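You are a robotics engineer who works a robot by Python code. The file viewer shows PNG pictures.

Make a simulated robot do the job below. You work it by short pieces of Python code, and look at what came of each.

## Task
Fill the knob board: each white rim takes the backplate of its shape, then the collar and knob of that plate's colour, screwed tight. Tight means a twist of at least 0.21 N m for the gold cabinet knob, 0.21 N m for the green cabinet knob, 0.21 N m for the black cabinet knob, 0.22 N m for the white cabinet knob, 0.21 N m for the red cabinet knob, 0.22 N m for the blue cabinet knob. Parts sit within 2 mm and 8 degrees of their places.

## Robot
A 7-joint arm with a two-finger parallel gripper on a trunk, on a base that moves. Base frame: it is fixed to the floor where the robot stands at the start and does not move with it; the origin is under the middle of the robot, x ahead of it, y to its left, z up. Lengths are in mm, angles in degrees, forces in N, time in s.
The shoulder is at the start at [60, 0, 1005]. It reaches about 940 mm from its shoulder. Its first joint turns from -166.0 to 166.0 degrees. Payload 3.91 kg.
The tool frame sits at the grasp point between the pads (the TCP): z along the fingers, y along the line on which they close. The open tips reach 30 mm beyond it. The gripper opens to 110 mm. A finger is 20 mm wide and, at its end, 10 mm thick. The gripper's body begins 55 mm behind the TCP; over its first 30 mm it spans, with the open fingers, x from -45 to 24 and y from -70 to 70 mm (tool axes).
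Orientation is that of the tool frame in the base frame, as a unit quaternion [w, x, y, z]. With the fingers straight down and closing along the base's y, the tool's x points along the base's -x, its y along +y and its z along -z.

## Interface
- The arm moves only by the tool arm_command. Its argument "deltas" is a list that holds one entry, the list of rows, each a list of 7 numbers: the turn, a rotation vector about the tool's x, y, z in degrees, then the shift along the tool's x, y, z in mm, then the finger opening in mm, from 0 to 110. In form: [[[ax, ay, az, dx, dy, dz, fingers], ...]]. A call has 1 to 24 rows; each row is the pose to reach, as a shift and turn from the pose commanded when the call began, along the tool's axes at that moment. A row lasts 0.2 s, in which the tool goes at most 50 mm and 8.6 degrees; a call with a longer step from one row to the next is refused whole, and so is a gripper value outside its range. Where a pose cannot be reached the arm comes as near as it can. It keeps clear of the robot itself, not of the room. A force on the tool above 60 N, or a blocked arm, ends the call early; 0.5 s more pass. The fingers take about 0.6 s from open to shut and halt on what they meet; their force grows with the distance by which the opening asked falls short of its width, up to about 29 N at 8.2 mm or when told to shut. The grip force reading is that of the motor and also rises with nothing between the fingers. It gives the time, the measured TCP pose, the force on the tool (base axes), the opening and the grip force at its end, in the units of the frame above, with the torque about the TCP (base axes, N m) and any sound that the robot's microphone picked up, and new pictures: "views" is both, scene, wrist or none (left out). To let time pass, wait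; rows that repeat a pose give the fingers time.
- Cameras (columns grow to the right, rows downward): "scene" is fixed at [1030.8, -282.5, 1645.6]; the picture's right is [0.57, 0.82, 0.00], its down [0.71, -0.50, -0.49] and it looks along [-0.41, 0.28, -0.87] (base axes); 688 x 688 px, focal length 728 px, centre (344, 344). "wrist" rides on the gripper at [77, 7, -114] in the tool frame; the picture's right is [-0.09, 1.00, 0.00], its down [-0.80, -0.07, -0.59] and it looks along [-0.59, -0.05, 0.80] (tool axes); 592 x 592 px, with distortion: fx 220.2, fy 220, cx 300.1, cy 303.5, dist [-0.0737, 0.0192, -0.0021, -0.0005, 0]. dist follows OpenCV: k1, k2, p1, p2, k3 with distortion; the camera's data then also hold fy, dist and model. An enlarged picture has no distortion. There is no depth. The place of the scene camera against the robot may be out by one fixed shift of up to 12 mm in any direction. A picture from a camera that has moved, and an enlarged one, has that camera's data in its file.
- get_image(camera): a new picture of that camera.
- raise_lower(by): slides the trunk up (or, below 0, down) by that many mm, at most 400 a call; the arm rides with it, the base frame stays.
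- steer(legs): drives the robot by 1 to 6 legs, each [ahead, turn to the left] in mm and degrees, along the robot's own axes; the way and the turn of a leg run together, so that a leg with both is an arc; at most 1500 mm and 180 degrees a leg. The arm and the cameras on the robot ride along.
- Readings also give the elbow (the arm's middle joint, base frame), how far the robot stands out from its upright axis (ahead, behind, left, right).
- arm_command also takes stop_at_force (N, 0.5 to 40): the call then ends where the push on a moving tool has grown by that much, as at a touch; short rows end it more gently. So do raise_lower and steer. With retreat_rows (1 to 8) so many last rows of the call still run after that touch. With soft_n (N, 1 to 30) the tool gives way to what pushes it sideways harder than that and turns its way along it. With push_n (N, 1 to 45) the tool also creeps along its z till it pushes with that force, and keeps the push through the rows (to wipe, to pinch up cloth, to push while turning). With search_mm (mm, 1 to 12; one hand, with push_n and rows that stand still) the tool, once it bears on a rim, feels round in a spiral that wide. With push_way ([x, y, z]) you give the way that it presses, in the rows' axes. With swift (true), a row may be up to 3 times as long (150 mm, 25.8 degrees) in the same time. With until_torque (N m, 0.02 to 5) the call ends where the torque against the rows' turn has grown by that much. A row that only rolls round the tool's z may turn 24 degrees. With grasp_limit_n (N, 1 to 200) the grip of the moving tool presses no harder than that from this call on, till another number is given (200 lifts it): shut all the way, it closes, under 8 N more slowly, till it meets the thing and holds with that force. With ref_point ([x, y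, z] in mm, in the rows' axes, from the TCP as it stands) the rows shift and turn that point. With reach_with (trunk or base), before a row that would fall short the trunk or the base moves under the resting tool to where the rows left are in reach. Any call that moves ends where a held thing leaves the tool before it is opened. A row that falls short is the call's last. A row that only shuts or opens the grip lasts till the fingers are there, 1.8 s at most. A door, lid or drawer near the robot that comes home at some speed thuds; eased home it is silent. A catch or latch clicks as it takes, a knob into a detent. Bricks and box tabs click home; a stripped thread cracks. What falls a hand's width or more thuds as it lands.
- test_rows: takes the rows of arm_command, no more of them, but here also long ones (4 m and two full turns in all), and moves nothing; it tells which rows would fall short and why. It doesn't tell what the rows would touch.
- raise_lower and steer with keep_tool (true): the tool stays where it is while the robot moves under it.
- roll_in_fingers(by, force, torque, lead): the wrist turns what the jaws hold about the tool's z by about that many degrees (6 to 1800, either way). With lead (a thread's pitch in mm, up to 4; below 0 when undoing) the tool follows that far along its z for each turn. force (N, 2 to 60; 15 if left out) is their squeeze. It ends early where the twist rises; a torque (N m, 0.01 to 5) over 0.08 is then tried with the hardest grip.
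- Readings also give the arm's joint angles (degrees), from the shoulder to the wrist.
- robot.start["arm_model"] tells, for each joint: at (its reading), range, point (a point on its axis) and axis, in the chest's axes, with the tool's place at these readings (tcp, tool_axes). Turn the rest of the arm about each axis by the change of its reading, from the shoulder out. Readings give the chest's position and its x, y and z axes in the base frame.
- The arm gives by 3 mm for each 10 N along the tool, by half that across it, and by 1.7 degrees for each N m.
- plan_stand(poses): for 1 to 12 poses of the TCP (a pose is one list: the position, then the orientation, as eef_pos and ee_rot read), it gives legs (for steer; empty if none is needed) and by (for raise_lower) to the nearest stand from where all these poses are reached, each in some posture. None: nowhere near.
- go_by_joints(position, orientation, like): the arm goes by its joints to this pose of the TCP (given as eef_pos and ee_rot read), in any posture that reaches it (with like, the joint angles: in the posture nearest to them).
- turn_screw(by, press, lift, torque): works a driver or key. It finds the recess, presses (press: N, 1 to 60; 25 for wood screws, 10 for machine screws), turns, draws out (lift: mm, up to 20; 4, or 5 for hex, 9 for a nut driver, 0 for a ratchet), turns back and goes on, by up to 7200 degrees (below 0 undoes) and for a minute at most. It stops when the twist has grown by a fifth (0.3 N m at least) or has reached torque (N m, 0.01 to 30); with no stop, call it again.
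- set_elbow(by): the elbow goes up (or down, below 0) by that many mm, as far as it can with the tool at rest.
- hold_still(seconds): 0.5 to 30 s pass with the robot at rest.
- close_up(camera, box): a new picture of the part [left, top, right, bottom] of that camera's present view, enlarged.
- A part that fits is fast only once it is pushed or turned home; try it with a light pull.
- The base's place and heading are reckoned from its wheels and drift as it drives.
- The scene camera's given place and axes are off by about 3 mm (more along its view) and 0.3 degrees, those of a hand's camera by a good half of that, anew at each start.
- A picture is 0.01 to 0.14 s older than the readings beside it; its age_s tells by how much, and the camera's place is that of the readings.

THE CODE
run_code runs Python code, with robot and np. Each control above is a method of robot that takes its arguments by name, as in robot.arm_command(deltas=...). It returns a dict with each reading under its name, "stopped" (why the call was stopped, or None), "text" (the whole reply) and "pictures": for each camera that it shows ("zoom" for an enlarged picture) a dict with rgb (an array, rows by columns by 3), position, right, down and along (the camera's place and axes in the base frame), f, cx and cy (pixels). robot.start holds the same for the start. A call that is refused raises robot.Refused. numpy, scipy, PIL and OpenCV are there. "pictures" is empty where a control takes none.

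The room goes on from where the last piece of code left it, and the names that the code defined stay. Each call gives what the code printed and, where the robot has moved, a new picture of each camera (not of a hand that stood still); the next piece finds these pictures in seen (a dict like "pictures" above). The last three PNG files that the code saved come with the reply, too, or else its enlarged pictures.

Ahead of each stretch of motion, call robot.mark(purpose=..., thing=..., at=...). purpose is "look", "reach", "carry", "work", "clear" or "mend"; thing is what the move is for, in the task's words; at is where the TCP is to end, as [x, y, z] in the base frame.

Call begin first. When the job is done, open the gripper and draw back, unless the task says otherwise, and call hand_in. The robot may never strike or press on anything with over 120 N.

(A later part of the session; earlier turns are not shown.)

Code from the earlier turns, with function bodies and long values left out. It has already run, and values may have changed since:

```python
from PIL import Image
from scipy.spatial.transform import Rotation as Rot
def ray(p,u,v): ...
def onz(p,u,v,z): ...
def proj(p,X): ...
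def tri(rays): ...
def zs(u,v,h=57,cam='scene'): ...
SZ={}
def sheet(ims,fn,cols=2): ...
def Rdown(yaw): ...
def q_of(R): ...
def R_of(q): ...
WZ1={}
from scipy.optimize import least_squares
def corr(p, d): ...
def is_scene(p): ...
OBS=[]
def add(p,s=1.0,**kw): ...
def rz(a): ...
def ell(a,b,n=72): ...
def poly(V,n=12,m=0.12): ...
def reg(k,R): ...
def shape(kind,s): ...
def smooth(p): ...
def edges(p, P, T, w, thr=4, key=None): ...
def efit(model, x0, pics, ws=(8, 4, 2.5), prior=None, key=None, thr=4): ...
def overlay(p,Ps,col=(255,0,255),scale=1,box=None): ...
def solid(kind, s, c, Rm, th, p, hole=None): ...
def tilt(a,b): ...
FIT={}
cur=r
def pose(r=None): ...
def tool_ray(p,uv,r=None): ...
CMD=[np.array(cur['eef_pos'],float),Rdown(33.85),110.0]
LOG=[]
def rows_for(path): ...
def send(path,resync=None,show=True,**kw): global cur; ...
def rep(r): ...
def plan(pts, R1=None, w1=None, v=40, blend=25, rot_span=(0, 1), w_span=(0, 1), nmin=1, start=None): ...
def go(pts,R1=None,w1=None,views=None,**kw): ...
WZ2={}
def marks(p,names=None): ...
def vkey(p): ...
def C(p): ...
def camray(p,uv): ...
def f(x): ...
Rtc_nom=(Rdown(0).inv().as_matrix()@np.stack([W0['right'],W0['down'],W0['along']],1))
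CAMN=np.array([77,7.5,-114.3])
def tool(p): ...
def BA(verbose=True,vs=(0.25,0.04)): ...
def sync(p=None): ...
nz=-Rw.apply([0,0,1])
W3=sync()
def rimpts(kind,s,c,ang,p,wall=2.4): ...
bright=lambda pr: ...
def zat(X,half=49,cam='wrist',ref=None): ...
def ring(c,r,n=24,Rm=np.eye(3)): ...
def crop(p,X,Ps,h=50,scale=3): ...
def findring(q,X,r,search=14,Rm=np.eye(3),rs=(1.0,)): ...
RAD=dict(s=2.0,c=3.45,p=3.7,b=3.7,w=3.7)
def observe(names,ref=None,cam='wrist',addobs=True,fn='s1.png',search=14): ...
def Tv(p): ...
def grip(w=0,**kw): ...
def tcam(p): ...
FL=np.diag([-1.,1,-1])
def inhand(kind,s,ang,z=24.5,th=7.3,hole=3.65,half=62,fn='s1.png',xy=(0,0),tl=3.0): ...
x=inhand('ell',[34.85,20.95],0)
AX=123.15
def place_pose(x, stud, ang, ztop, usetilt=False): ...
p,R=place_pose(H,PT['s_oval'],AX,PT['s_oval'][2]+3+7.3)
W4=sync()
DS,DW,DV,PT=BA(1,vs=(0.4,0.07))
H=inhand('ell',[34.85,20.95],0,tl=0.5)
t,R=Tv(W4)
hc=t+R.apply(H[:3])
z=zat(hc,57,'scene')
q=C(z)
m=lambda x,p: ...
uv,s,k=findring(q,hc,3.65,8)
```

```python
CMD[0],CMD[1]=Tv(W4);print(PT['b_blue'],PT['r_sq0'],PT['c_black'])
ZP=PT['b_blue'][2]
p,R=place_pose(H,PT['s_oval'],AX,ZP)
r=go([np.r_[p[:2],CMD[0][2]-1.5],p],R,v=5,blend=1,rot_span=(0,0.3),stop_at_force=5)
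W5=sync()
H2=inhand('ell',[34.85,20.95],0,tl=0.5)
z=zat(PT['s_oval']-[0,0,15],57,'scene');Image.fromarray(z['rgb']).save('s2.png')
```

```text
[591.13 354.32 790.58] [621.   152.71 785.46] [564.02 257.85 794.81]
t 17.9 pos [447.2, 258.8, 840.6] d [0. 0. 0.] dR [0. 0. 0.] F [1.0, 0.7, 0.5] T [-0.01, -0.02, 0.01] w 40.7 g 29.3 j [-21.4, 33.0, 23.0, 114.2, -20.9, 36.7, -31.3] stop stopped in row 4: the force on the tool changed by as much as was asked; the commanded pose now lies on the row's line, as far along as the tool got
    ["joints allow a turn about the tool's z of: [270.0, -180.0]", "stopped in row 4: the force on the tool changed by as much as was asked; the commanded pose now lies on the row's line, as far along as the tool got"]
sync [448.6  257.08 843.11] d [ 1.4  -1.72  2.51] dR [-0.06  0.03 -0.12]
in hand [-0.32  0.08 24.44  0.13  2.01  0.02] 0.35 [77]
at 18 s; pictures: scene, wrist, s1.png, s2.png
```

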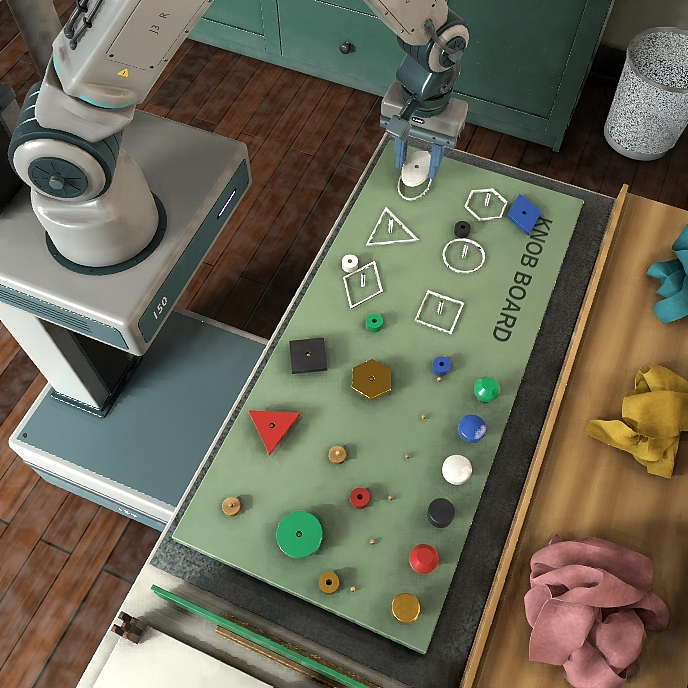

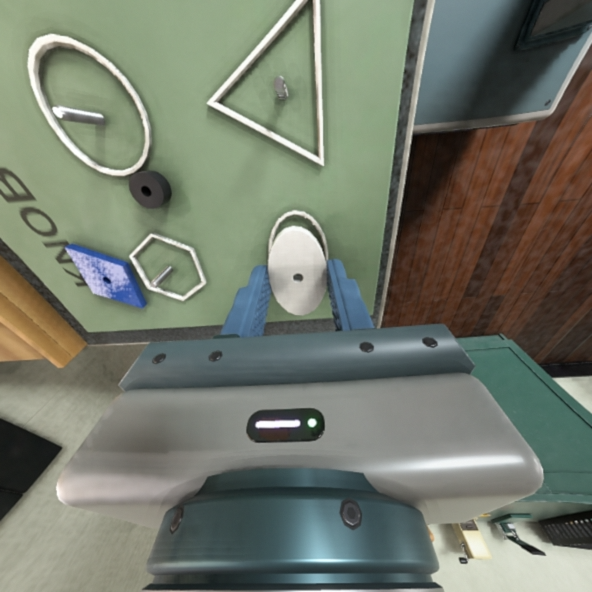

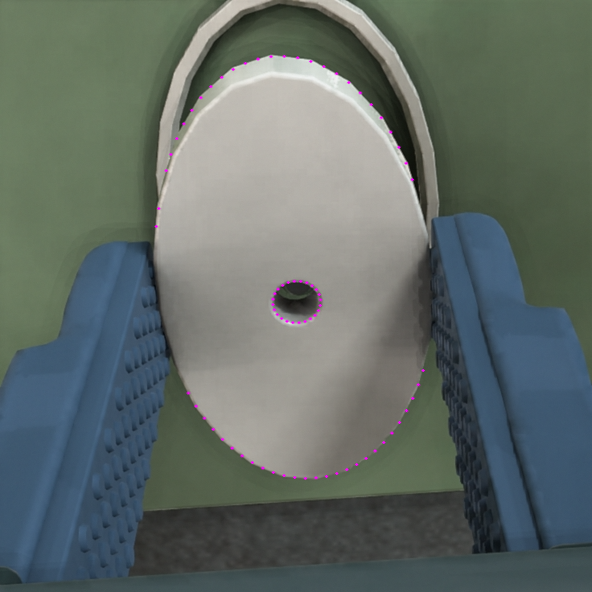

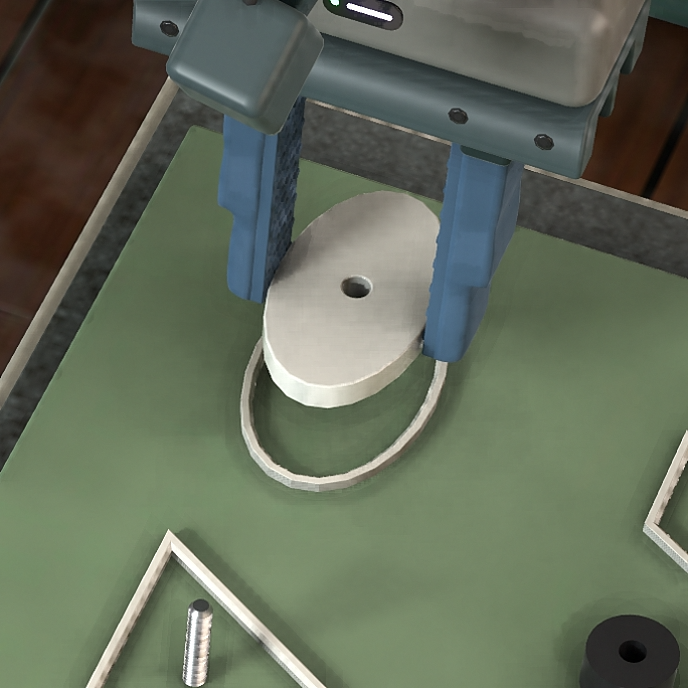

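```python
def locate(names,W,fn='s2.png'):
    # fit only this view's pose error against the known landmarks
    ims=[];ob=[]
    for n in names:
        z=zat(PT[n],ref=W);q=corr(z,DW);uv,s,k=findring(q,PT[n],RAD[n[0]],18,rs=(0.95,1.03));ob.append((n,z,uv,s))
        X=onz(q,*uv,PT[n][2]);ims.append(crop(q,X,[ring(X,RAD[n[0]]*k),X[None]],h=50,scale=2)[0])
    f=lambda d:np.r_[np.concatenate([proj(corr(z,DW+d),PT[n])[0]-uv for n,z,uv,s in ob]),d[:3]/0.5,d[3:]/0.08]
    s=least_squares(f,np.zeros(6),loss='soft_l1');DV[vkey(W)]=s.x
    print('view',s.x,'res',{o[0]:round(float(np.hypot(*s.fun[2*i:2*i+2])),1) for i,o in enumerate(ob)})
    if fn: sheet(ims,fn,6)
    CMD[0],CMD[1]=Tv(W);return ob
ob=locate(['s_tri','s_hex','s_circ','c_black','b_blue'],W5)
t,R=Tv(W5);hc=t+R.apply(H[:3]);print('tool',t,'hole',hc,hc-PT['s_oval'], (R*Rdown(AX).inv()).as_rotvec(degrees=True))
z=zat(hc,57,'scene');q=C(z);uv,s,k=findring(q,hc,3.65,8);print(onz(q,*uv,hc[2])-hc,s)
print(cur['text'])
```

```text
view [-0.62  0.33  0.    0.59  0.6  -0.59] res {'s_tri': 4.4, 's_hex': 4.6, 's_circ': 15.5, 'c_black': 17.7, 'b_blue': 2.7}
tool [448.33 255.92 842.5 ] hole [448.22 255.87 818.07] [ 1.23 -2.12  7.35] [-0.59 -0.29  0.94]
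[-0.34  1.3   0.  ] 4.67007932061262
time: 17.9
eef_pos: [447.2, 258.8, 840.6]
ee_rot: [-0.001, 0.88, -0.474, 0.001]
contact_force: [1.0, 0.7, 0.5]
ft_torque: [-0.01, -0.02, 0.01]
width: 40.7
grasp_force: 29.3
joint angles: [-21.4, 33.0, 23.0, 114.2, -20.9, 36.7, -31.3]
elbow: [439.6, 17.4, 1304.5]
joints allow a turn about the tool's z of: [270.0, -180.0]
trunk travel left (down, up): [-450.0, 160.0]
robot x, y, heading: [270.6, -222.8, 33.8]
stands out: [469.0, 254.0, 355.0, 258.0]
chest position: [269.0, -217.7, 1005.1]
chest axes: [[0.8297, 0.5582, -0.0003], [-0.5582, 0.8297, -0.0004], [0.0, 0.0005, 1.0]]
stopped in row 4: the force on the tool changed by as much as was asked; the commanded pose now lies on the row's line, as far along as the tool got
at 18 s; pictures: s2.png
```

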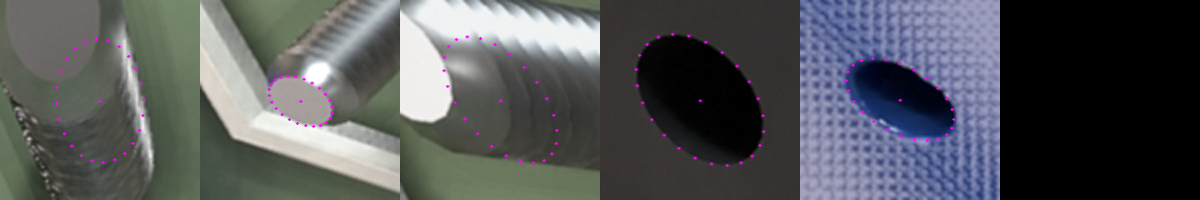

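```python
def locate(names,W,fn='s2.png',search=45):
    ims=[];ob=[];zz={n:zat(PT[n],ref=W) for n in names};d=np.zeros(6)
    for it,sr in enumerate((search,8)):
        ob=[];ims=[]
        for n in names:
            z=zz[n];q=corr(z,DW+d);uv,s,k=findring(q,PT[n],RAD[n[0]],sr,rs=(1.0,) if it==0 else (0.95,1.0,1.05));ob.append((n,z,uv,s))
            X=onz(q,*uv,PT[n][2]);ims.append(crop(q,X,[ring(X,RAD[n[0]]*k),X[None]],h=50,scale=2)[0])
        f=lambda d:np.r_[np.concatenate([proj(corr(z,DW+d),PT[n])[0]-uv for n,z,uv,s in ob]),d[:3]/0.8,d[3:]/0.1]
        s=least_squares(f,d,loss='soft_l1');s=least_squares(f,s.x,loss='cauchy',f_scale=2);d=s.x
    DV[vkey(W)]=d
    print('view',s.x,'res',{o[0]:round(float(np.hypot(*s.fun[2*i:2*i+2])),1) for i,o in enumerate(ob)})
    if fn: sheet(ims,fn,6)
    CMD[0],CMD[1]=Tv(W);return ob
DV.pop(vkey(W5),None)
ob=locate(['s_tri','s_hex','s_circ','c_black','b_blue'],W5)
t,R=Tv(W5);hc=t+R.apply(H[:3]);print('tool',t,'hole',hc,hc-PT['s_oval'], (R*Rdown(AX).inv()).as_rotvec(degrees=True))
z=zat(hc,57,'scene');q=C(z);uv,s,k=findring(q,hc,3.65,8);print(onz(q,*uv,hc[2])-hc,s)
for i in range(3):
    g_=robot.get_image(camera='wrist');print(g_['pictures']['wrist']['position'],g_.get('eef_pos'))
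print(W5['position'],seen['wrist']['position'],W4['position'])
```

```text
view [ 0.7  -0.19  2.13  0.01  0.04  0.  ] res {'s_tri': 0.8, 's_hex': 0.5, 's_circ': 1.3, 'c_black': 0.5, 'b_blue': 1.6}
tool [447.39 257.67 841.26] hole [447.2  257.87 816.84] [ 0.21 -0.12  6.11] [-0.04 -0.11  0.13]
[-0.22  0.16  0.  ] 4.693551059844434
[484.3 188.6 957.5] None
[484.3 188.6 957.5] None
[484.3 188.6 957.5] None
[484.3 188.6 957.5] [484.3 188.6 957.5] [482.3 189.7 959.8]
at 18 s; pictures: s2.png
```

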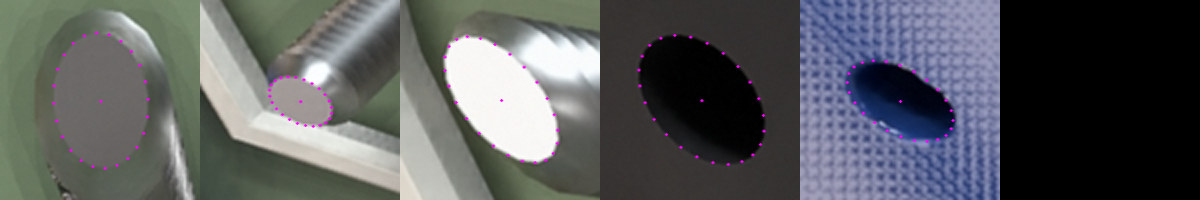

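```python
def send(path,show=True,**kw):
    global cur
    r=robot.arm_command(deltas=[rows_for(path)],**kw);cur=r
    if r['stopped']:
        # the commanded pose lies on the path: take the nearest point of it
        P=np.array([CMD[0]]+[p for p,_,_ in path]);Rs=[CMD[1]]+[R for _,R,_ in path];m=np.array(r['eef_pos']);best=None
        for i in range(len(path)):
            d=P[i+1]-P[i];s=np.clip((m-P[i])@d/max(d@d,1e-9),0,1);e=np.linalg.norm(P[i]+s*d-m)
            if best is None or e<best[0]: best=(e,P[i]+s*d,Rs[i+1],path[i][2])
        CMD[:]=list(best[1:])
    else: CMD[:]=[np.array(path[-1][0],float),path[-1][1],path[-1][2]]
    LOG.append((CMD[0].copy(),CMD[1],r['eef_pos'],r['ee_rot'],r['stopped']))
    if show: rep(r)
    return r
def wpic(): return robot.get_image(camera='wrist')['pictures']['wrist']
CMD[2]=0
p,R=place_pose(H,PT['s_oval'],AX,ZP)
r=go([p],CMD[1],v=5,stop_at_force=12)
W6=wpic();c0=CMD[0].copy()
ob=locate(['s_tri','s_hex','s_circ','c_black','b_blue'],W6,fn=None);print(CMD[0],CMD[0]-c0)
H2=inhand('ell',[34.85,20.95],0,tl=0.5)
z=zat(PT['s_oval']-[0,0,15],57,'scene');Image.fromarray(z['rgb']).save('s2.png')
```

```text
t 19.8 pos [447.5, 257.0, 816.1] d [ 0.28 -0.78  1.09] dR [ 0.08 -0.05  0.11] F [0.1, -1.4, 2.8] T [-0.08, 0.07, 0.02] w 40.7 g 28.9 j [-22.9, 36.0, 21.3, 114.3, -22.7, 33.6, -29.8] stop None
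    ["joints allow a turn about the tool's z of: [270.0, -180.0]"]
view [ 0.68  0.48 -1.69  0.19 -0.07  0.01] res {'s_tri': 1.1, 's_hex': 1.1, 's_circ': 2.8, 'c_black': 0.4, 'b_blue': 1.4}
[447.18 257.9  815.68] [-0.05  0.12  0.67]
in hand [-0.4   0.13 24.75  0.12  2.54 -0.41] 0.36 [75]
at 20 s; pictures: scene, wrist, s1.png, s2.png
```

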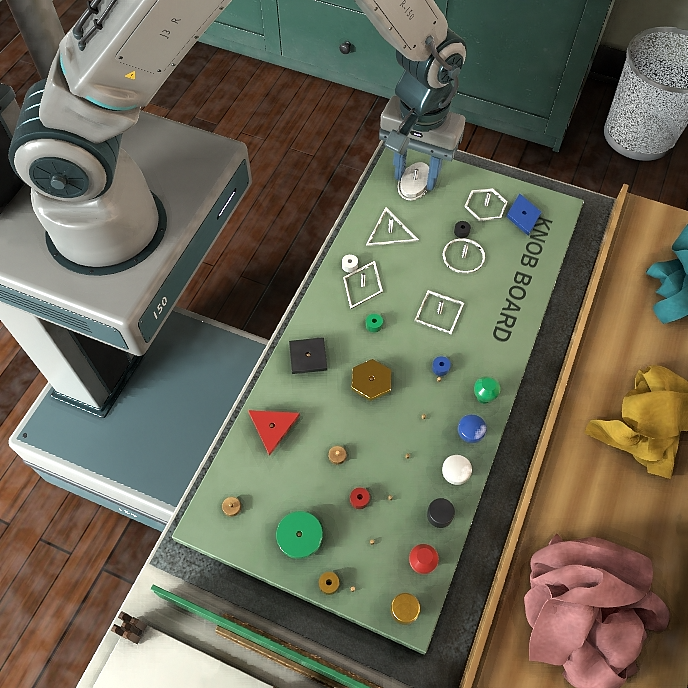

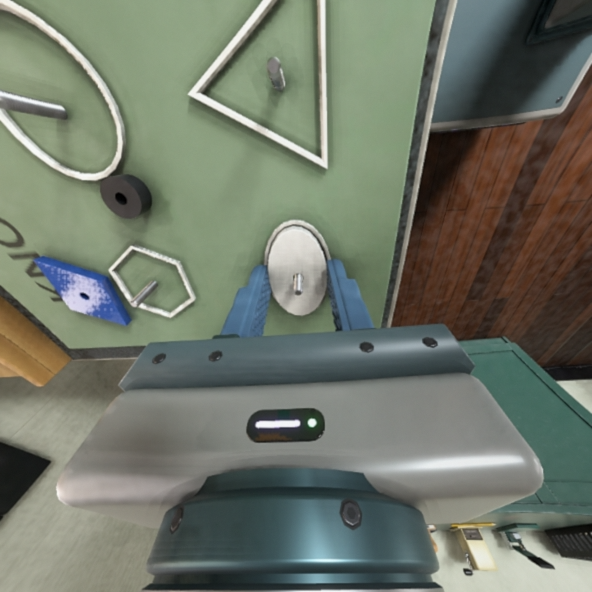

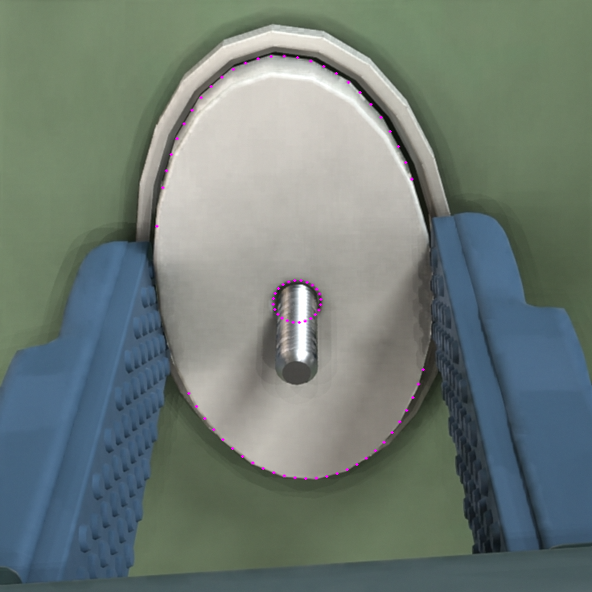

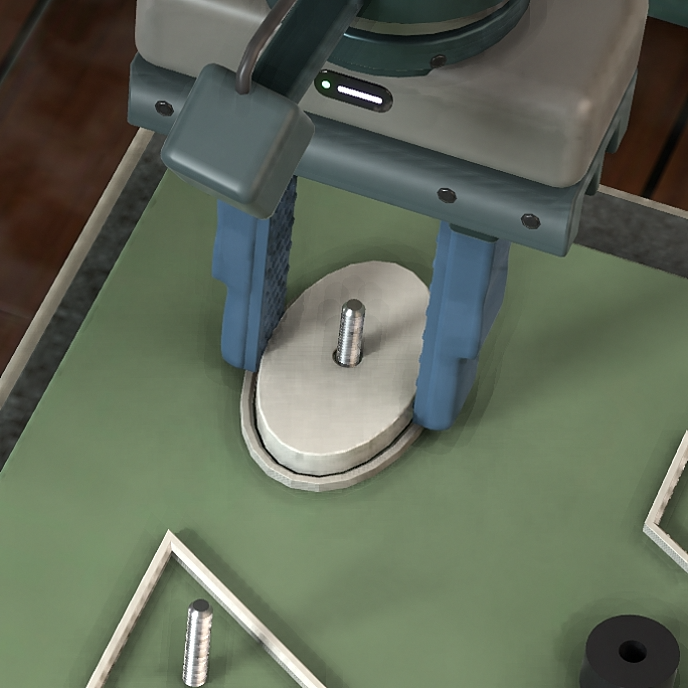

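```python
def run(path,**kw):
    while len(path)>24:
        r=send(path[:24],show=False,**kw);path=path[24:]
        if r['stopped']: rep(r);return r
    return send(path,**kw)
def up(p,z): return np.r_[p[:2],z]
def release(w,thing,z=858):
    robot.mark(purpose='clear',thing=thing,at=list(up(CMD[0],z)));return send([(CMD[0].copy(),CMD[1],w)],show=False)
def collar_fit(n,pics,x0=None):
    m=lambda x,p:solid('circ',[x[3]],x[:3],np.eye(3),x[4],p,hole=x[5])
    return efit(m,x0 if x0 is not None else [*PT[n],11,11.5,3.45],pics,ws=(6,4,2.5),prior=[2,2,.3,2,2,.5])
for n,s_,w_ in (('c_white','dia','b'),('c_green','dia','b'),('c_red','redcol','e'),('c_black','circ','c'),('c_gold','goldcol','e')):
    print(n,PT[n],collar_fit(n,[C(SZ[s_]),C(WZ1[w_])]))
release(50,'white backplate')
g=PT['c_white']+[0,0,23]
robot.mark(purpose='reach',thing='white collar',at=list(g))
r=go([up(CMD[0],868),up(g,868),g],Rdown(80),34,v=40,blend=22,rot_span=(0.2,0.8),w_span=(0.3,0.7))
W7=wpic();c0=CMD[0].copy()
ob=locate(['s_dia','s_tri','c_white','s_sq','c_green'],W7);print(CMD[0],CMD[0]-c0, CMD[1].inv().apply(PT['c_white']-CMD[0]))
```

```text
c_white [523.7   84.94 794.81] (array([523.74,  85.12, 794.45,  11.49,  11.96,   3.38]), 0.2963988836062867, [70, 71])
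c_green [625.1   57.15 794.81] (array([625.24,  57.4 , 794.3 ,  11.43,  12.07,   3.41]), 0.28029055985393664, [70, 71])
c_red [818.46 -97.6  794.81] (array([818.65, -97.49, 794.47,  11.46,  11.95,   3.4 ]), 0.14558104866817892, [71, 72])
c_black [564.02 257.85 794.81] (array([564.17, 257.95, 794.77,  11.44,  12.08,   3.39]), 0.24183852840563427, [72, 69])
c_gold [ 881.27 -182.11  794.81] (array([ 881.43, -182.08,  794.59,   11.46,   12.01,    3.43]), 0.12039857056863773, [70, 71])
t 23.0 pos [521.8, 83.4, 816.4] d [-1.9  -1.54 -1.41] dR [-0.48  0.04 -0.3 ] F [-0.2, 0.2, 0.1] T [0.01, 0.02, 0.02] w 33.8 g 0.1 j [-9.5, 23.7, 10.5, 137.2, -12.7, 20.3, -14.7] stop None
    ["joints allow a turn about the tool's z of: [260.0, -210.0]"]
view [ 4.74 -0.87  8.58  0.17 -1.87  0.07] res {'s_dia': 9.0, 's_tri': 0.3, 'c_white': 9.0, 's_sq': 1.7, 'c_green': 12.5}
[523.47  87.41 809.  ] [-0.24  2.47 -8.81] [ 2.19 -0.36 14.23]
at 23 s; pictures: scene, wrist, s2.png
```

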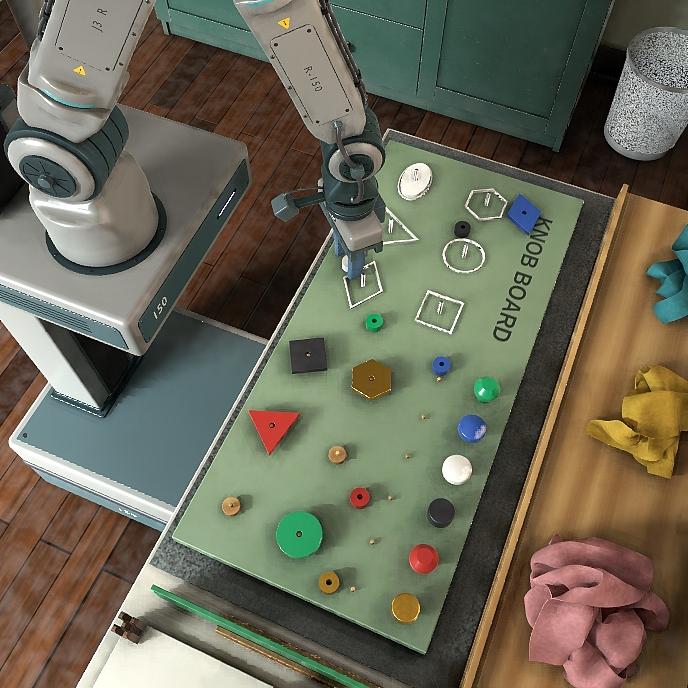

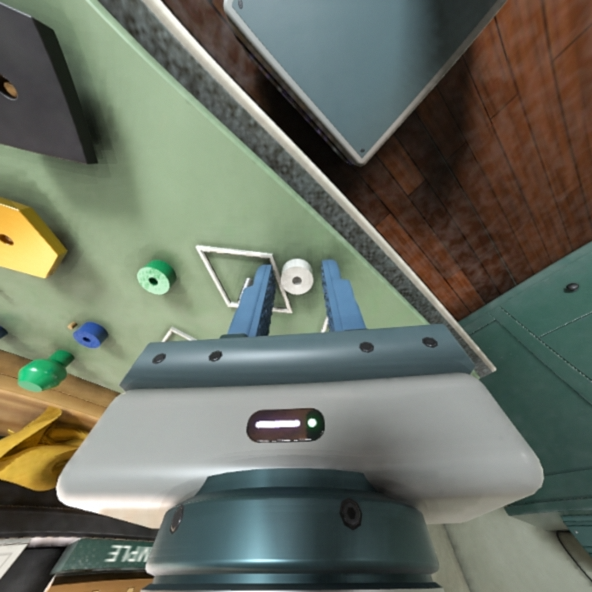

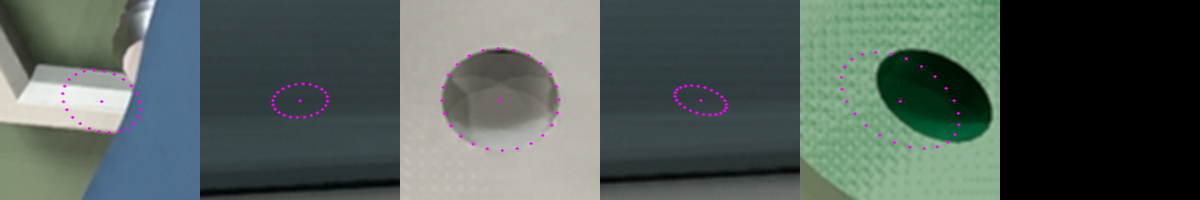

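```python
DV.pop(vkey(W7),None);CMD[0]=c0;CMD[1]=Rdown(80)
LM={'s_oval','s_tri','s_dia','s_hex','s_circ','s_sq','c_white','c_green','c_blue','c_red','c_gold','c_black','p_black','p_gold','p_red','p_green','b_blue'}
def visible(W,X,held=0):
    t,R=tool(W);Xt=R.inv().apply(X-t);q=corr(W,DW)
    d=Xt-CAMN
    if (X-q['position'])@q['along']<25: return False
    u,v=proj(q,X)[0]
    if not(22<u<570 and 22<v<570): return False
    if np.arccos((X-q['position'])@q['along']/np.linalg.norm(d))>1.0: return False
    if v>340-(u-140)*0.055-12 and 45<u<550: return False
    if np.linalg.norm(d)>330 or d[2]/np.linalg.norm(d)<0.42: return False
    S=CAMN+np.linspace(0,1,200)[:,None]*d;w=cur['width']/2
    if np.any((np.abs(S[:,0])<14)&(np.abs(S[:,1])>w-3)&(np.abs(S[:,1])<w+np.where(S[:,2]<5,20,14))&(S[:,2]<33)): return False
    if held and np.any((np.hypot(S[:,0],S[:,1])<held+3)&(S[:,2]>0)&(S[:,2]<45)): return False
    return True
def locate(W=None,held=0,skip=(),fn=None,search=40,learn=True):
    W=W or wpic();names=[n for n in sorted(LM) if n not in skip and visible(W,PT[n],held)]
    names=sorted(names,key=lambda n:np.linalg.norm(PT[n]-W['position']))[:7]
    zz={n:zat(PT[n],ref=W) for n in names};d=np.zeros(6);c0=CMD[0].copy()
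    for it,sr in enumerate((search,8)):
        ob=[];ims=[]
        for n in names:
            z=zz[n];q=corr(z,DW+d);uv,s,k=findring(q,PT[n],RAD[n[0]],sr,rs=(1.0,) if it==0 else (0.95,1.0,1.05))
            if s>2.6: ob.append((n,z,uv,s))
            X=onz(q,*uv,PT[n][2]);ims.append(crop(q,X,[ring(X,RAD[n[0]]*k),X[None]],h=50,scale=2)[0])
        if len(ob)<2: print('too few landmarks',names);return None
        f=lambda d:np.r_[np.concatenate([proj(corr(z,DW+d),PT[n])[0]-uv for n,z,uv,s in ob])/1.5,d[:3]/0.8,d[3:]/0.1]
        s=least_squares(f,d,loss='soft_l1');s=least_squares(f,s.x,loss='cauchy',f_scale=2);d=s.x
    res={o[0]:round(1.5*float(np.hypot(*s.fun[2*i:2*i+2])),1) for i,o in enumerate(ob)}
    print('view',d,'res',res)
    if fn: sheet(ims,fn,7)
    if np.linalg.norm(d[:3])>4 or np.linalg.norm(d[3:])>0.6: print('REJECTED');return None
    DV[vkey(W)]=d;R0=CMD[1];CMD[0],CMD[1]=Tv(W);print('tool',CMD[0],'vs cmd',CMD[0]-c0,(CMD[1]*R0.inv()).as_rotvec(degrees=True))
    if learn:
        for n,z,uv,s_ in ob:
            if res[n]<5: OBS.append((n,z,uv,1.2))
    return W
W7=locate(W7,fn='s2.png');print(CMD[1].inv().apply(PT['c_white']-CMD[0]))
```

```text
view [ 0.06  0.46  0.02 -0.02  0.    0.01] res {'c_white': 0.3, 'c_green': 0.2}
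tool [522.72  83.97 816.87] vs cmd [-0.99 -0.97 -0.94] [-0.43  0.08 -0.21]
[-1.29 -0.8  22.05]
at 23 s; pictures: s2.png
```

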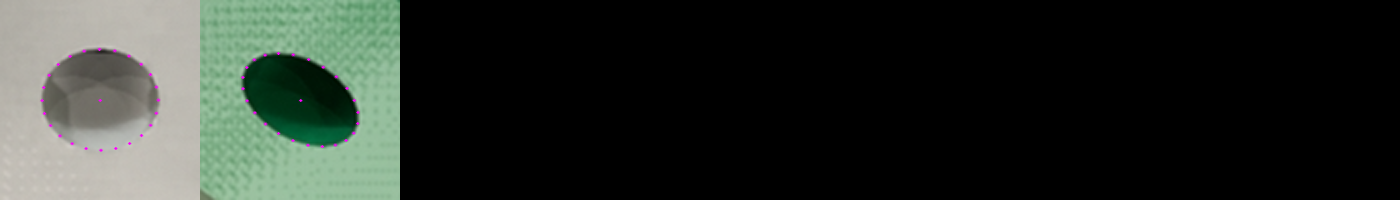

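```python
def inhand_c(z,fn='s1.png',xy=(0,0),zs_=0.5):
    zp=zs(298,277,49,'wrist');q=tcam(zp)
    uv,s,k=findring(q,np.r_[xy,z],3.4,30);c=onz(q,*uv,z)
    def m(x,p):
        P,T=solid('circ',[11.46],np.r_[x[:3]],FL,12,p,hole=3.4)
        return P,T,~(np.abs(P[:,1]-x[1])>9.5)
    x,e,cnt=efit(m,c,[q],ws=(5,3,2.5),prior=[3,3,zs_*0.3])
    o=m(x,q);Image.fromarray(overlay(q,[o[0][o[2]]])).save(fn);print('in hand',x,round(e,2),cnt);return np.r_[x,0,0,0]
LM.discard('c_white')
r=grip(0)
H=inhand_c(22.05)
def over(H,stud,yaw,ztop):
    R=Rdown(yaw);return np.r_[stud[:2],ztop]-R.apply(H[:3]),R
p,R=over(H,PT['s_oval'],80,PT['s_oval'][2]+3+12)
robot.mark(purpose='carry',thing='white collar',at=list(p-[0,0,23]))
r=go([up(CMD[0],868),up(p,868),p],R,v=38,blend=20)
W=locate(held=12,fn='s2.png')
H=inhand_c(H[2])
def check(H,stud,r_=3.4):
    hc=CMD[0]+CMD[1].apply(H[:3]);z=zat(hc,57,'scene');q=C(z);uv,s,k=findring(q,hc,r_,8)
    print('hole-stud',hc-stud,'scene says',onz(q,*uv,hc[2])-stud,round(s,2))
    Image.fromarray(overlay(q,[ring(hc,r_),ring(stud,2)],box=[170,170,520,560],scale=2)).save('s3.png')
check(H,PT['s_oval'])
```

```text
t 23.6 pos [521.8, 83.7, 816.3] d [-0.92 -0.27 -0.57] dR [ 0.42 -0.24  0.07] F [-0.2, -0.5, 0.4] T [0.01, 0.04, 0.0] w 21.7 g 29.2 j [-9.6, 23.6, 10.4, 137.3, -12.8, 19.9, -14.6] stop None
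    ['mean force: [-0.27, -0.24, -0.14]', "joints allow a turn about the tool's z of: [260.0, -210.0]"]
in hand [-0.76 -0.01 21.03] 0.18 [52]
t 25.9 pos [445.3, 257.1, 849.0] d [-1.55 -0.14  2.24] dR [ 0.18  0.15 -0.14] F [-0.3, -0.7, -0.5] T [0.03, 0.0, -0.04] w 21.7 g 29.1 j [-28.2, 30.8, 14.4, 114.0, -12.1, 36.5, 4.6] stop None
    ["joints allow a turn about the tool's z of: [230.0, -220.0]"]
view [-0.22 -0.21  1.14  0.02  0.02  0.01] res {'s_tri': 0.5, 'c_black': 0.6, 's_circ': 0.5}
tool [446.23 257.59 849.18] vs cmd [-0.62  0.35  2.42] [ 0.07  0.17 -0.29]
in hand [-0.79 -0.01 21.08] 0.18 [50]
hole-stud [-0.67  0.4  17.37] scene says [ 2.74  0.24 17.37] 1.64
at 26 s; pictures: scene, wrist, s2.png, s1.png, s3.png
```

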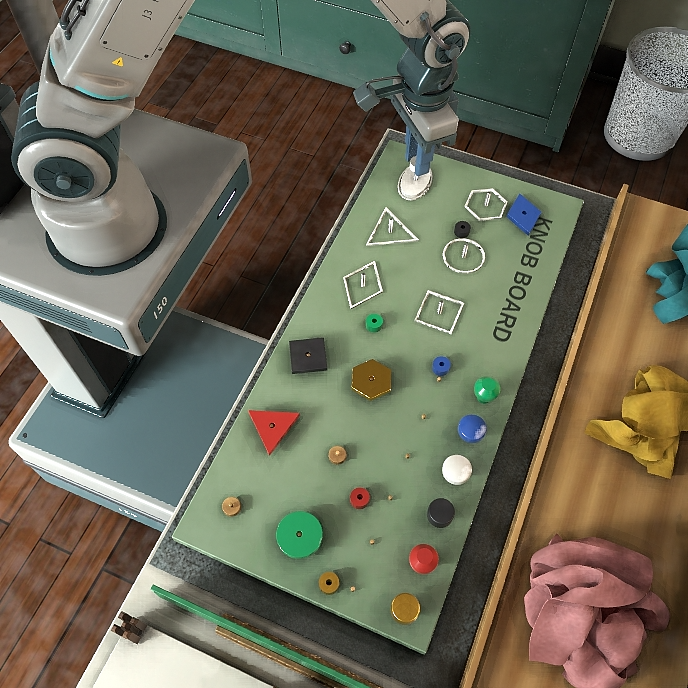

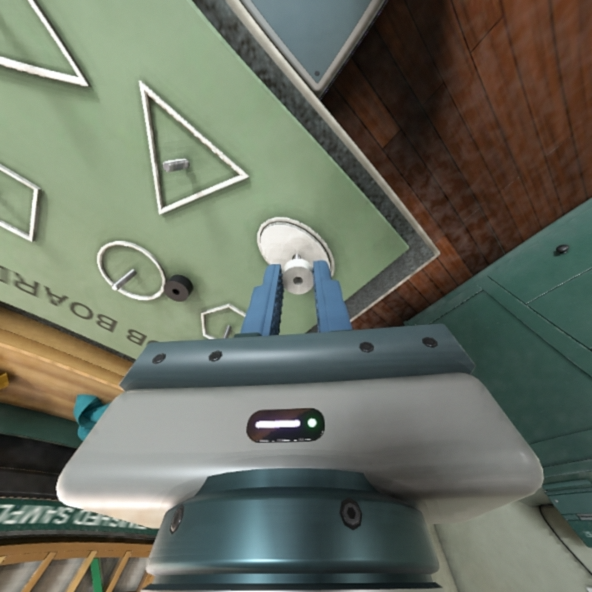

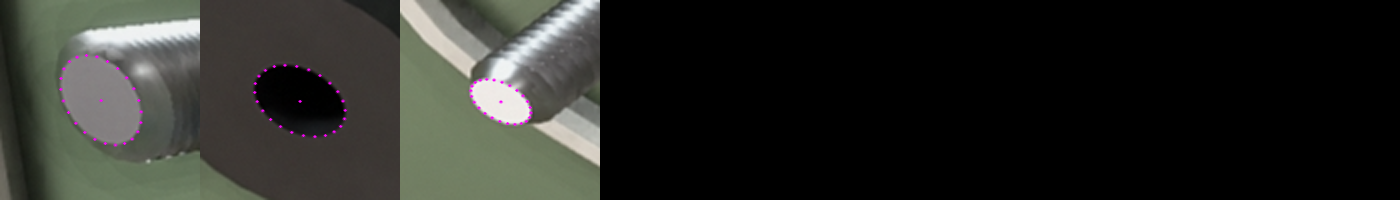

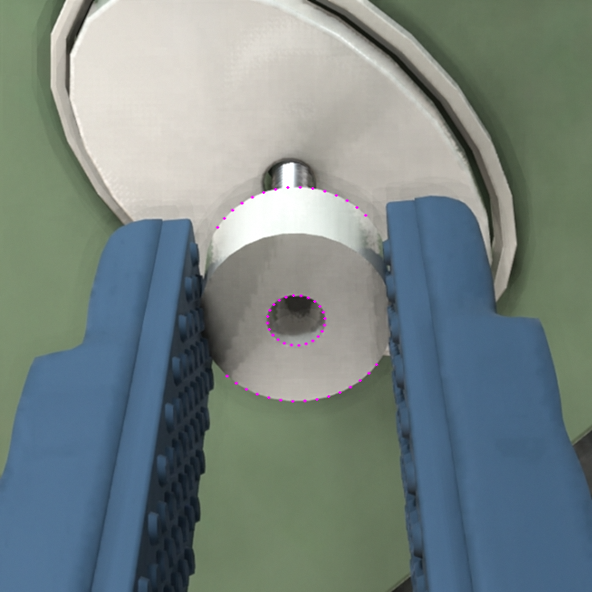

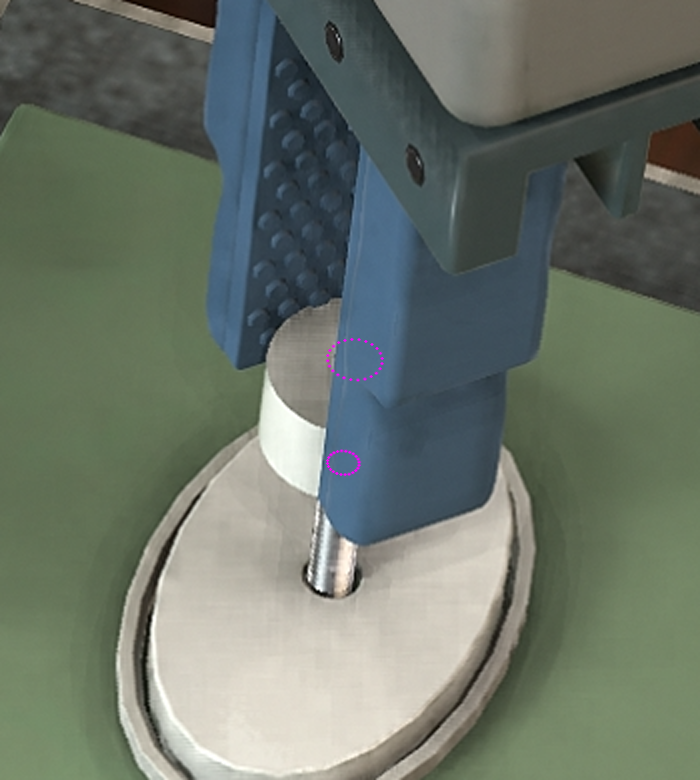

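```python
def unhidden(P,campos,t,R,w):
    # points not hidden by the fingers or the hand's body, seen from campos
    Pt=R.inv().apply(P-t);d=R.inv().apply(campos-t)-Pt;d/=np.linalg.norm(d,axis=1)[:,None]
    S=Pt[:,None]+np.linspace(0,130,131)[None,:,None]*d[:,None];x,y,z=S[...,0],np.abs(S[...,1]),S[...,2]
    fin=(np.abs(x)<11.5)&(y>w/2-0.3)&(y<w/2+np.where(z<5,18,12.5))&(z<31)
    body=(z<-42)&(x>-24)&(x<24)&(y<72)|(z<-55)&(x>-46)&(x<25)&(y<72)
    return ~np.any(fin|body,1)
def check(H,stud,kind='circ',s=[11.46],th=12,hole=3.4,fn='s3.png'):
    hc=CMD[0]+CMD[1].apply(H[:3]);q=C(zat(hc,57,'scene'));Rm=CMD[1].as_matrix()@FL@rz(H[3])
    ok=unhidden(solid(kind,s,hc,Rm,th,q,hole=hole)[0],q['position'],CMD[0],CMD[1],cur['width'])
    m=lambda x,p:(*solid(kind,s,np.r_[x,hc[2]],Rm,th,p,hole=hole),ok)
    if ok.sum()<5: print('hole-stud',hc-stud,'(hidden from scene)');return
    x,e,cnt=efit(m,hc[:2],[q],ws=(4,3,2.5),prior=[.7,.7])
    print('hole-stud',hc-stud,'scene says',x-stud[:2],round(e,2),cnt,'yaw',np.degrees(np.arctan2(Rm[1,0],Rm[0,0])).round(2))
    Image.fromarray(overlay(q,[m(hc[:2],q)[0][ok]],box=[170,190,520,540],scale=2)).save(fn)
check(H,PT['s_oval'])
```

```text
hole-stud [-0.67  0.4  17.37] scene says [0.42 0.2 ] 0.02 [13] yaw 79.71
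at 26 s; pictures: s3.png
```

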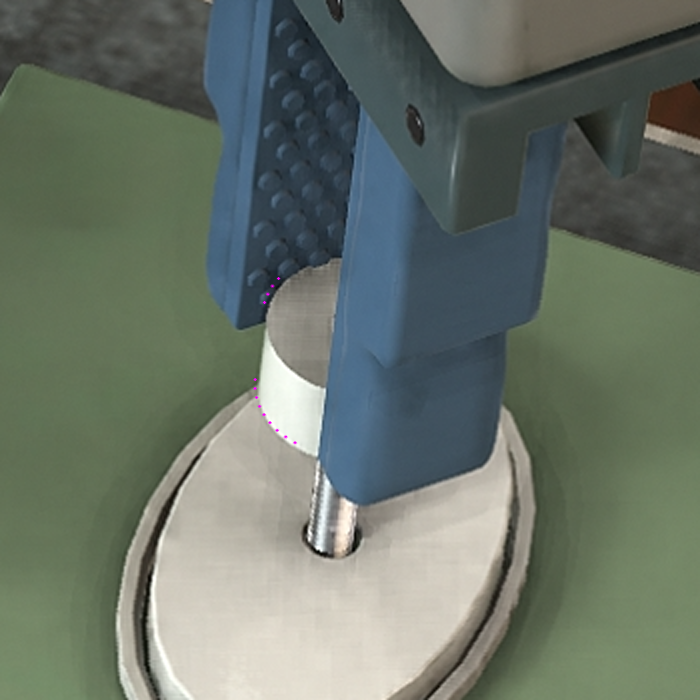

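```python
def held_fit(H,stud,kind='circ',s=[11.5],th=12,hole=3.4,zsd=0.4,half=49,fn='s3.png'):
    t,R=CMD[0],CMD[1];Rw=R.as_matrix()
    zp=zs(298,277,half,'wrist');qw=tcam(zp)
    uv,sc,k=findring(qw,H[:3],hole,25);c=onz(qw,*uv,H[2])
    if np.linalg.norm(c-H[:3])>0.6: print('moved in hand by',c-H[:3])
    qw.update(position=t+Rw@qw['position'],right=Rw@qw['right'],down=Rw@qw['down'],along=Rw@qw['along'])
    qs=C(zat(t+Rw@c,57,'scene'));x0=np.r_[c,H[3]]
    g=lambda x,p:solid(kind,s,t+Rw@x[:3],Rw@FL@rz(x[3]),th,p,hole=hole)
    ok={id(p):unhidden(g(x0,p)[0],p['position'],t,R,cur['width']) for p in (qw,qs)}
    m=lambda x,p:(*g(x,p),ok[id(p)])
    x,e,cnt=efit(m,x0,[qw,qs],ws=(6,3,2.5),prior=[2,2,zsd*0.3,0.001 if kind=='circ' else 3])
    Rm=Rw@FL@rz(x[3]);print('held',x,round(e,2),cnt,'hole-stud',t+Rw@x[:3]-stud,'axis',np.degrees(np.arctan2(Rm[1,0],Rm[0,0])).round(2))
    if fn: sheet([overlay(qw,[m(x,qw)[0][ok[id(qw)]]]),overlay(qs,[m(x,qs)[0][ok[id(qs)]]],box=[196,216,492,512],scale=2)],fn)
    return np.r_[x,0,0]
H=held_fit(np.array([-1.29,0,22.05,0,0,0]),PT['s_oval'])
def lower(H,stud,ztop,ang=None,f=12,v=5):
    R=CMD[1] if ang is None else Rot.from_matrix(rz(ang)@(FL@rz(H[3])).T)
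    if ang is None:
        m_=R.as_matrix();R=Rdown(np.degrees(np.arctan2(-m_[1,0],-m_[0,0])))
    p=np.r_[stud[:2],ztop]-R.apply(H[:3]);n=max(4,int(np.ceil((CMD[0][2]-1.5-p[2])/v)));z0=CMD[0][2]-1.0
    path=[(up(p,z0),R,CMD[2])]+[(up(p,z0+(p[2]-z0)*s),R,CMD[2]) for s in np.interp(np.arange(1,n+2),[0,1,n,n+1],[0,0.5/n,1-0.5/n,1])]
    return send(path,stop_at_force=f)
r=lower(H,PT['s_oval'],ZP+12)
W=locate(held=12)
Image.fromarray(zs(298,277,49,'wrist')['rgb']).save('s1.png')
```

```text
held [-1.34 -0.07 22.04 -0.  ] 0.39 [58, 14] hole-stud [-0.52  0.93 16.41] axis 79.71
t 27.6 pos [446.2, 256.4, 823.4] d [-0.48 -0.28 -1.23] dR [ 0.46 -0.37  0.07] F [-2.2, 0.2, 2.1] T [0.01, 0.07, -0.03] w 21.7 g 28.6 j [-29.4, 33.4, 12.9, 114.9, -13.6, 32.6, 5.9] stop None
    ["joints allow a turn about the tool's z of: [230.0, -220.0]"]
view [-0.23 -0.37  0.86  0.02 -0.01  0.04] res {'s_tri': 0.4, 'c_black': 0.5, 's_circ': 0.4}
tool [447.13 256.37 824.69] vs cmd [ 0.45 -0.31  0.06] [ 0.43 -0.36  0.08]
at 28 s; pictures: scene, wrist, s3.png, s1.png
```

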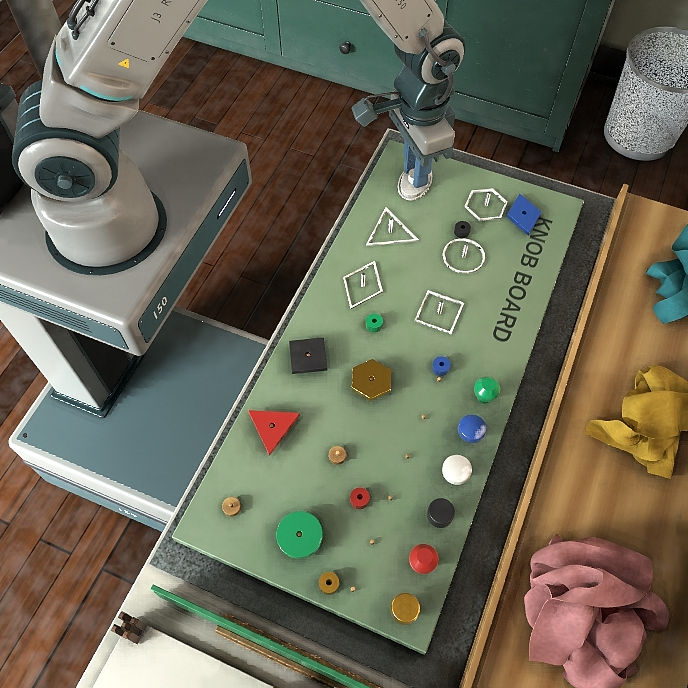

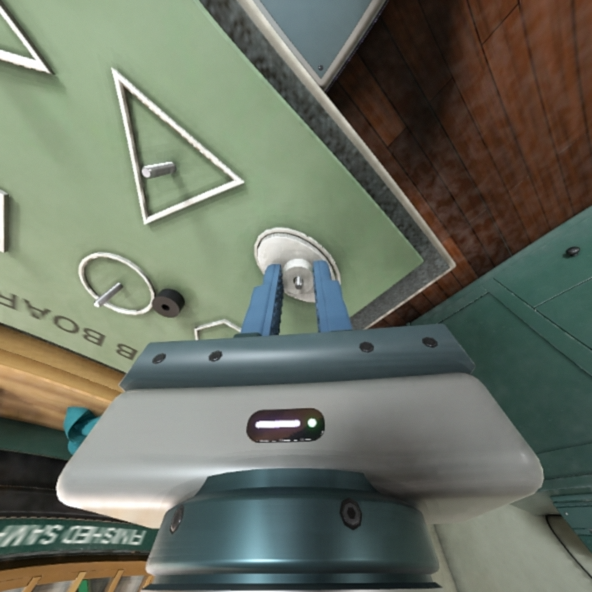

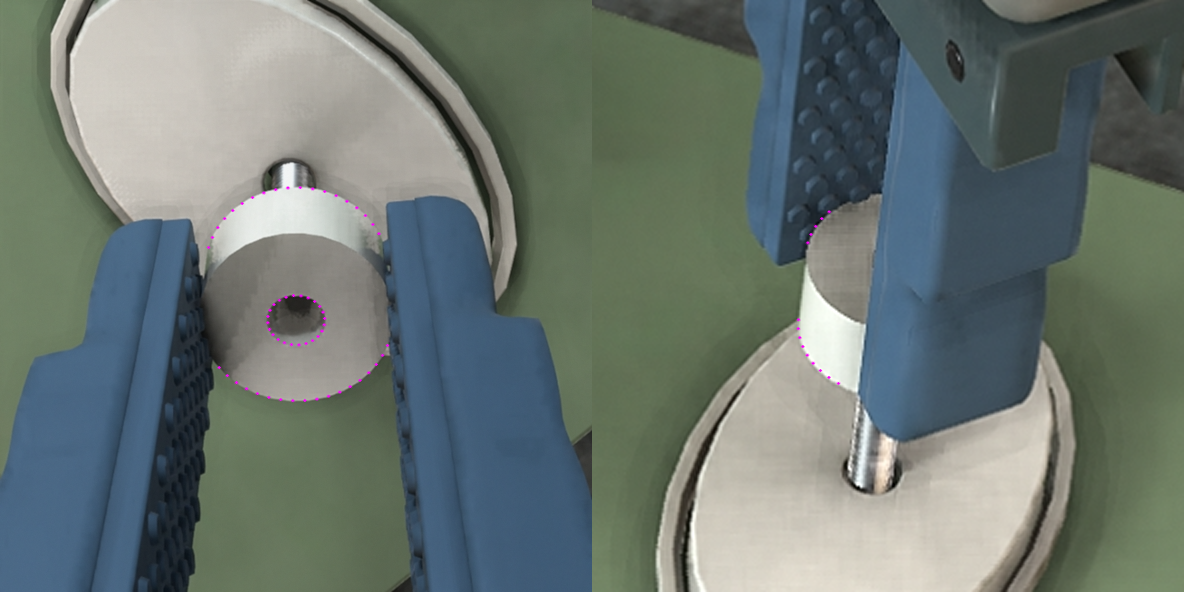

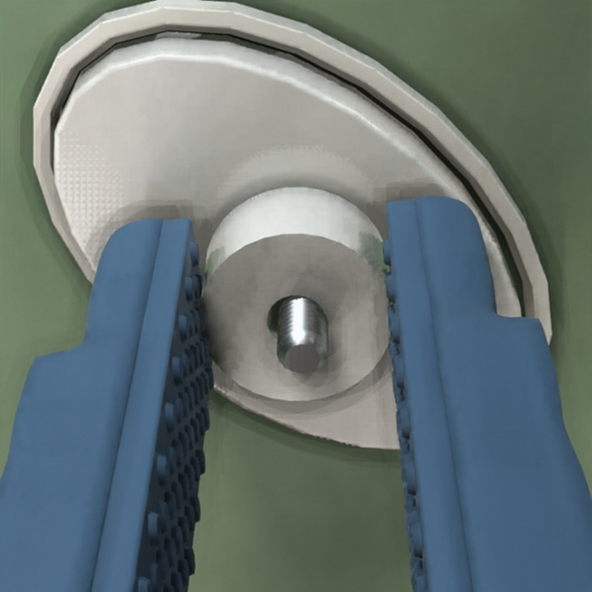

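```python
def refit_plate(n,kind,pics,key):
    m=lambda x,p:solid(kind,x[8:],np.r_[x[:3]],rz(x[3]),x[6],p,hole=x[7])
    x=FIT['pl_'+n].copy();x[:3]=PT[key]
    x,e,cnt=efit(m,x,[C(p) for p in pics],ws=(5,3,2.5),prior=[2,2,.3,5,1,1,1,0.5]+[3]*(len(x)-8));FIT['pl_'+n]=x;print(n,x,round(e,2),cnt);return x
x=refit_plate('blue','dia',[SZ['bluepl'],WZ1['c'],WZ2['b']],'b_blue')
yaw=x[3]-180+np.degrees(np.arctan2(x[9],x[8]));print(yaw)
release(33,'white collar')
g=up(PT['b_blue'],ZP+25.3)
robot.mark(purpose='reach',thing='blue backplate',at=list(g))
r=go([up(CMD[0],868),up(g,868),up(g,845)],Rdown(yaw),54,v=38,blend=20,rot_span=(0.12,0.95),w_span=(0.3,0.8))
W=locate(fn='s2.png')
```

```text
blue [591.4  354.06 790.79 150.58  -0.     0.     7.42   3.45  37.79  25.76] 0.21 [72, 72, 66]
4.860227305232712
t 31.6 pos [589.1, 354.1, 844.1] d [-2.03 -0.22 -0.9 ] dR [-0.23  0.1   0.07] F [-0.5, -0.1, 0.4] T [0.04, -0.05, -0.02] w 53.9 g 0.2 j [-31.9, 47.5, -4.3, 80.5, 4.1, 52.4, 55.5] stop None
    ["joints allow a turn about the tool's z of: [150.0, -270.0]"]
view [ 0.86  1.09  0.87 -0.03  0.07 -0.07] res {'b_blue': 0.8, 'c_black': 1.3, 's_circ': 0.5}
tool [590.88 355.48 844.6 ] vs cmd [-0.25  1.17 -0.4 ] [-0.28  0.18  0.1 ]
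at 32 s; pictures: scene, wrist, s2.png
```

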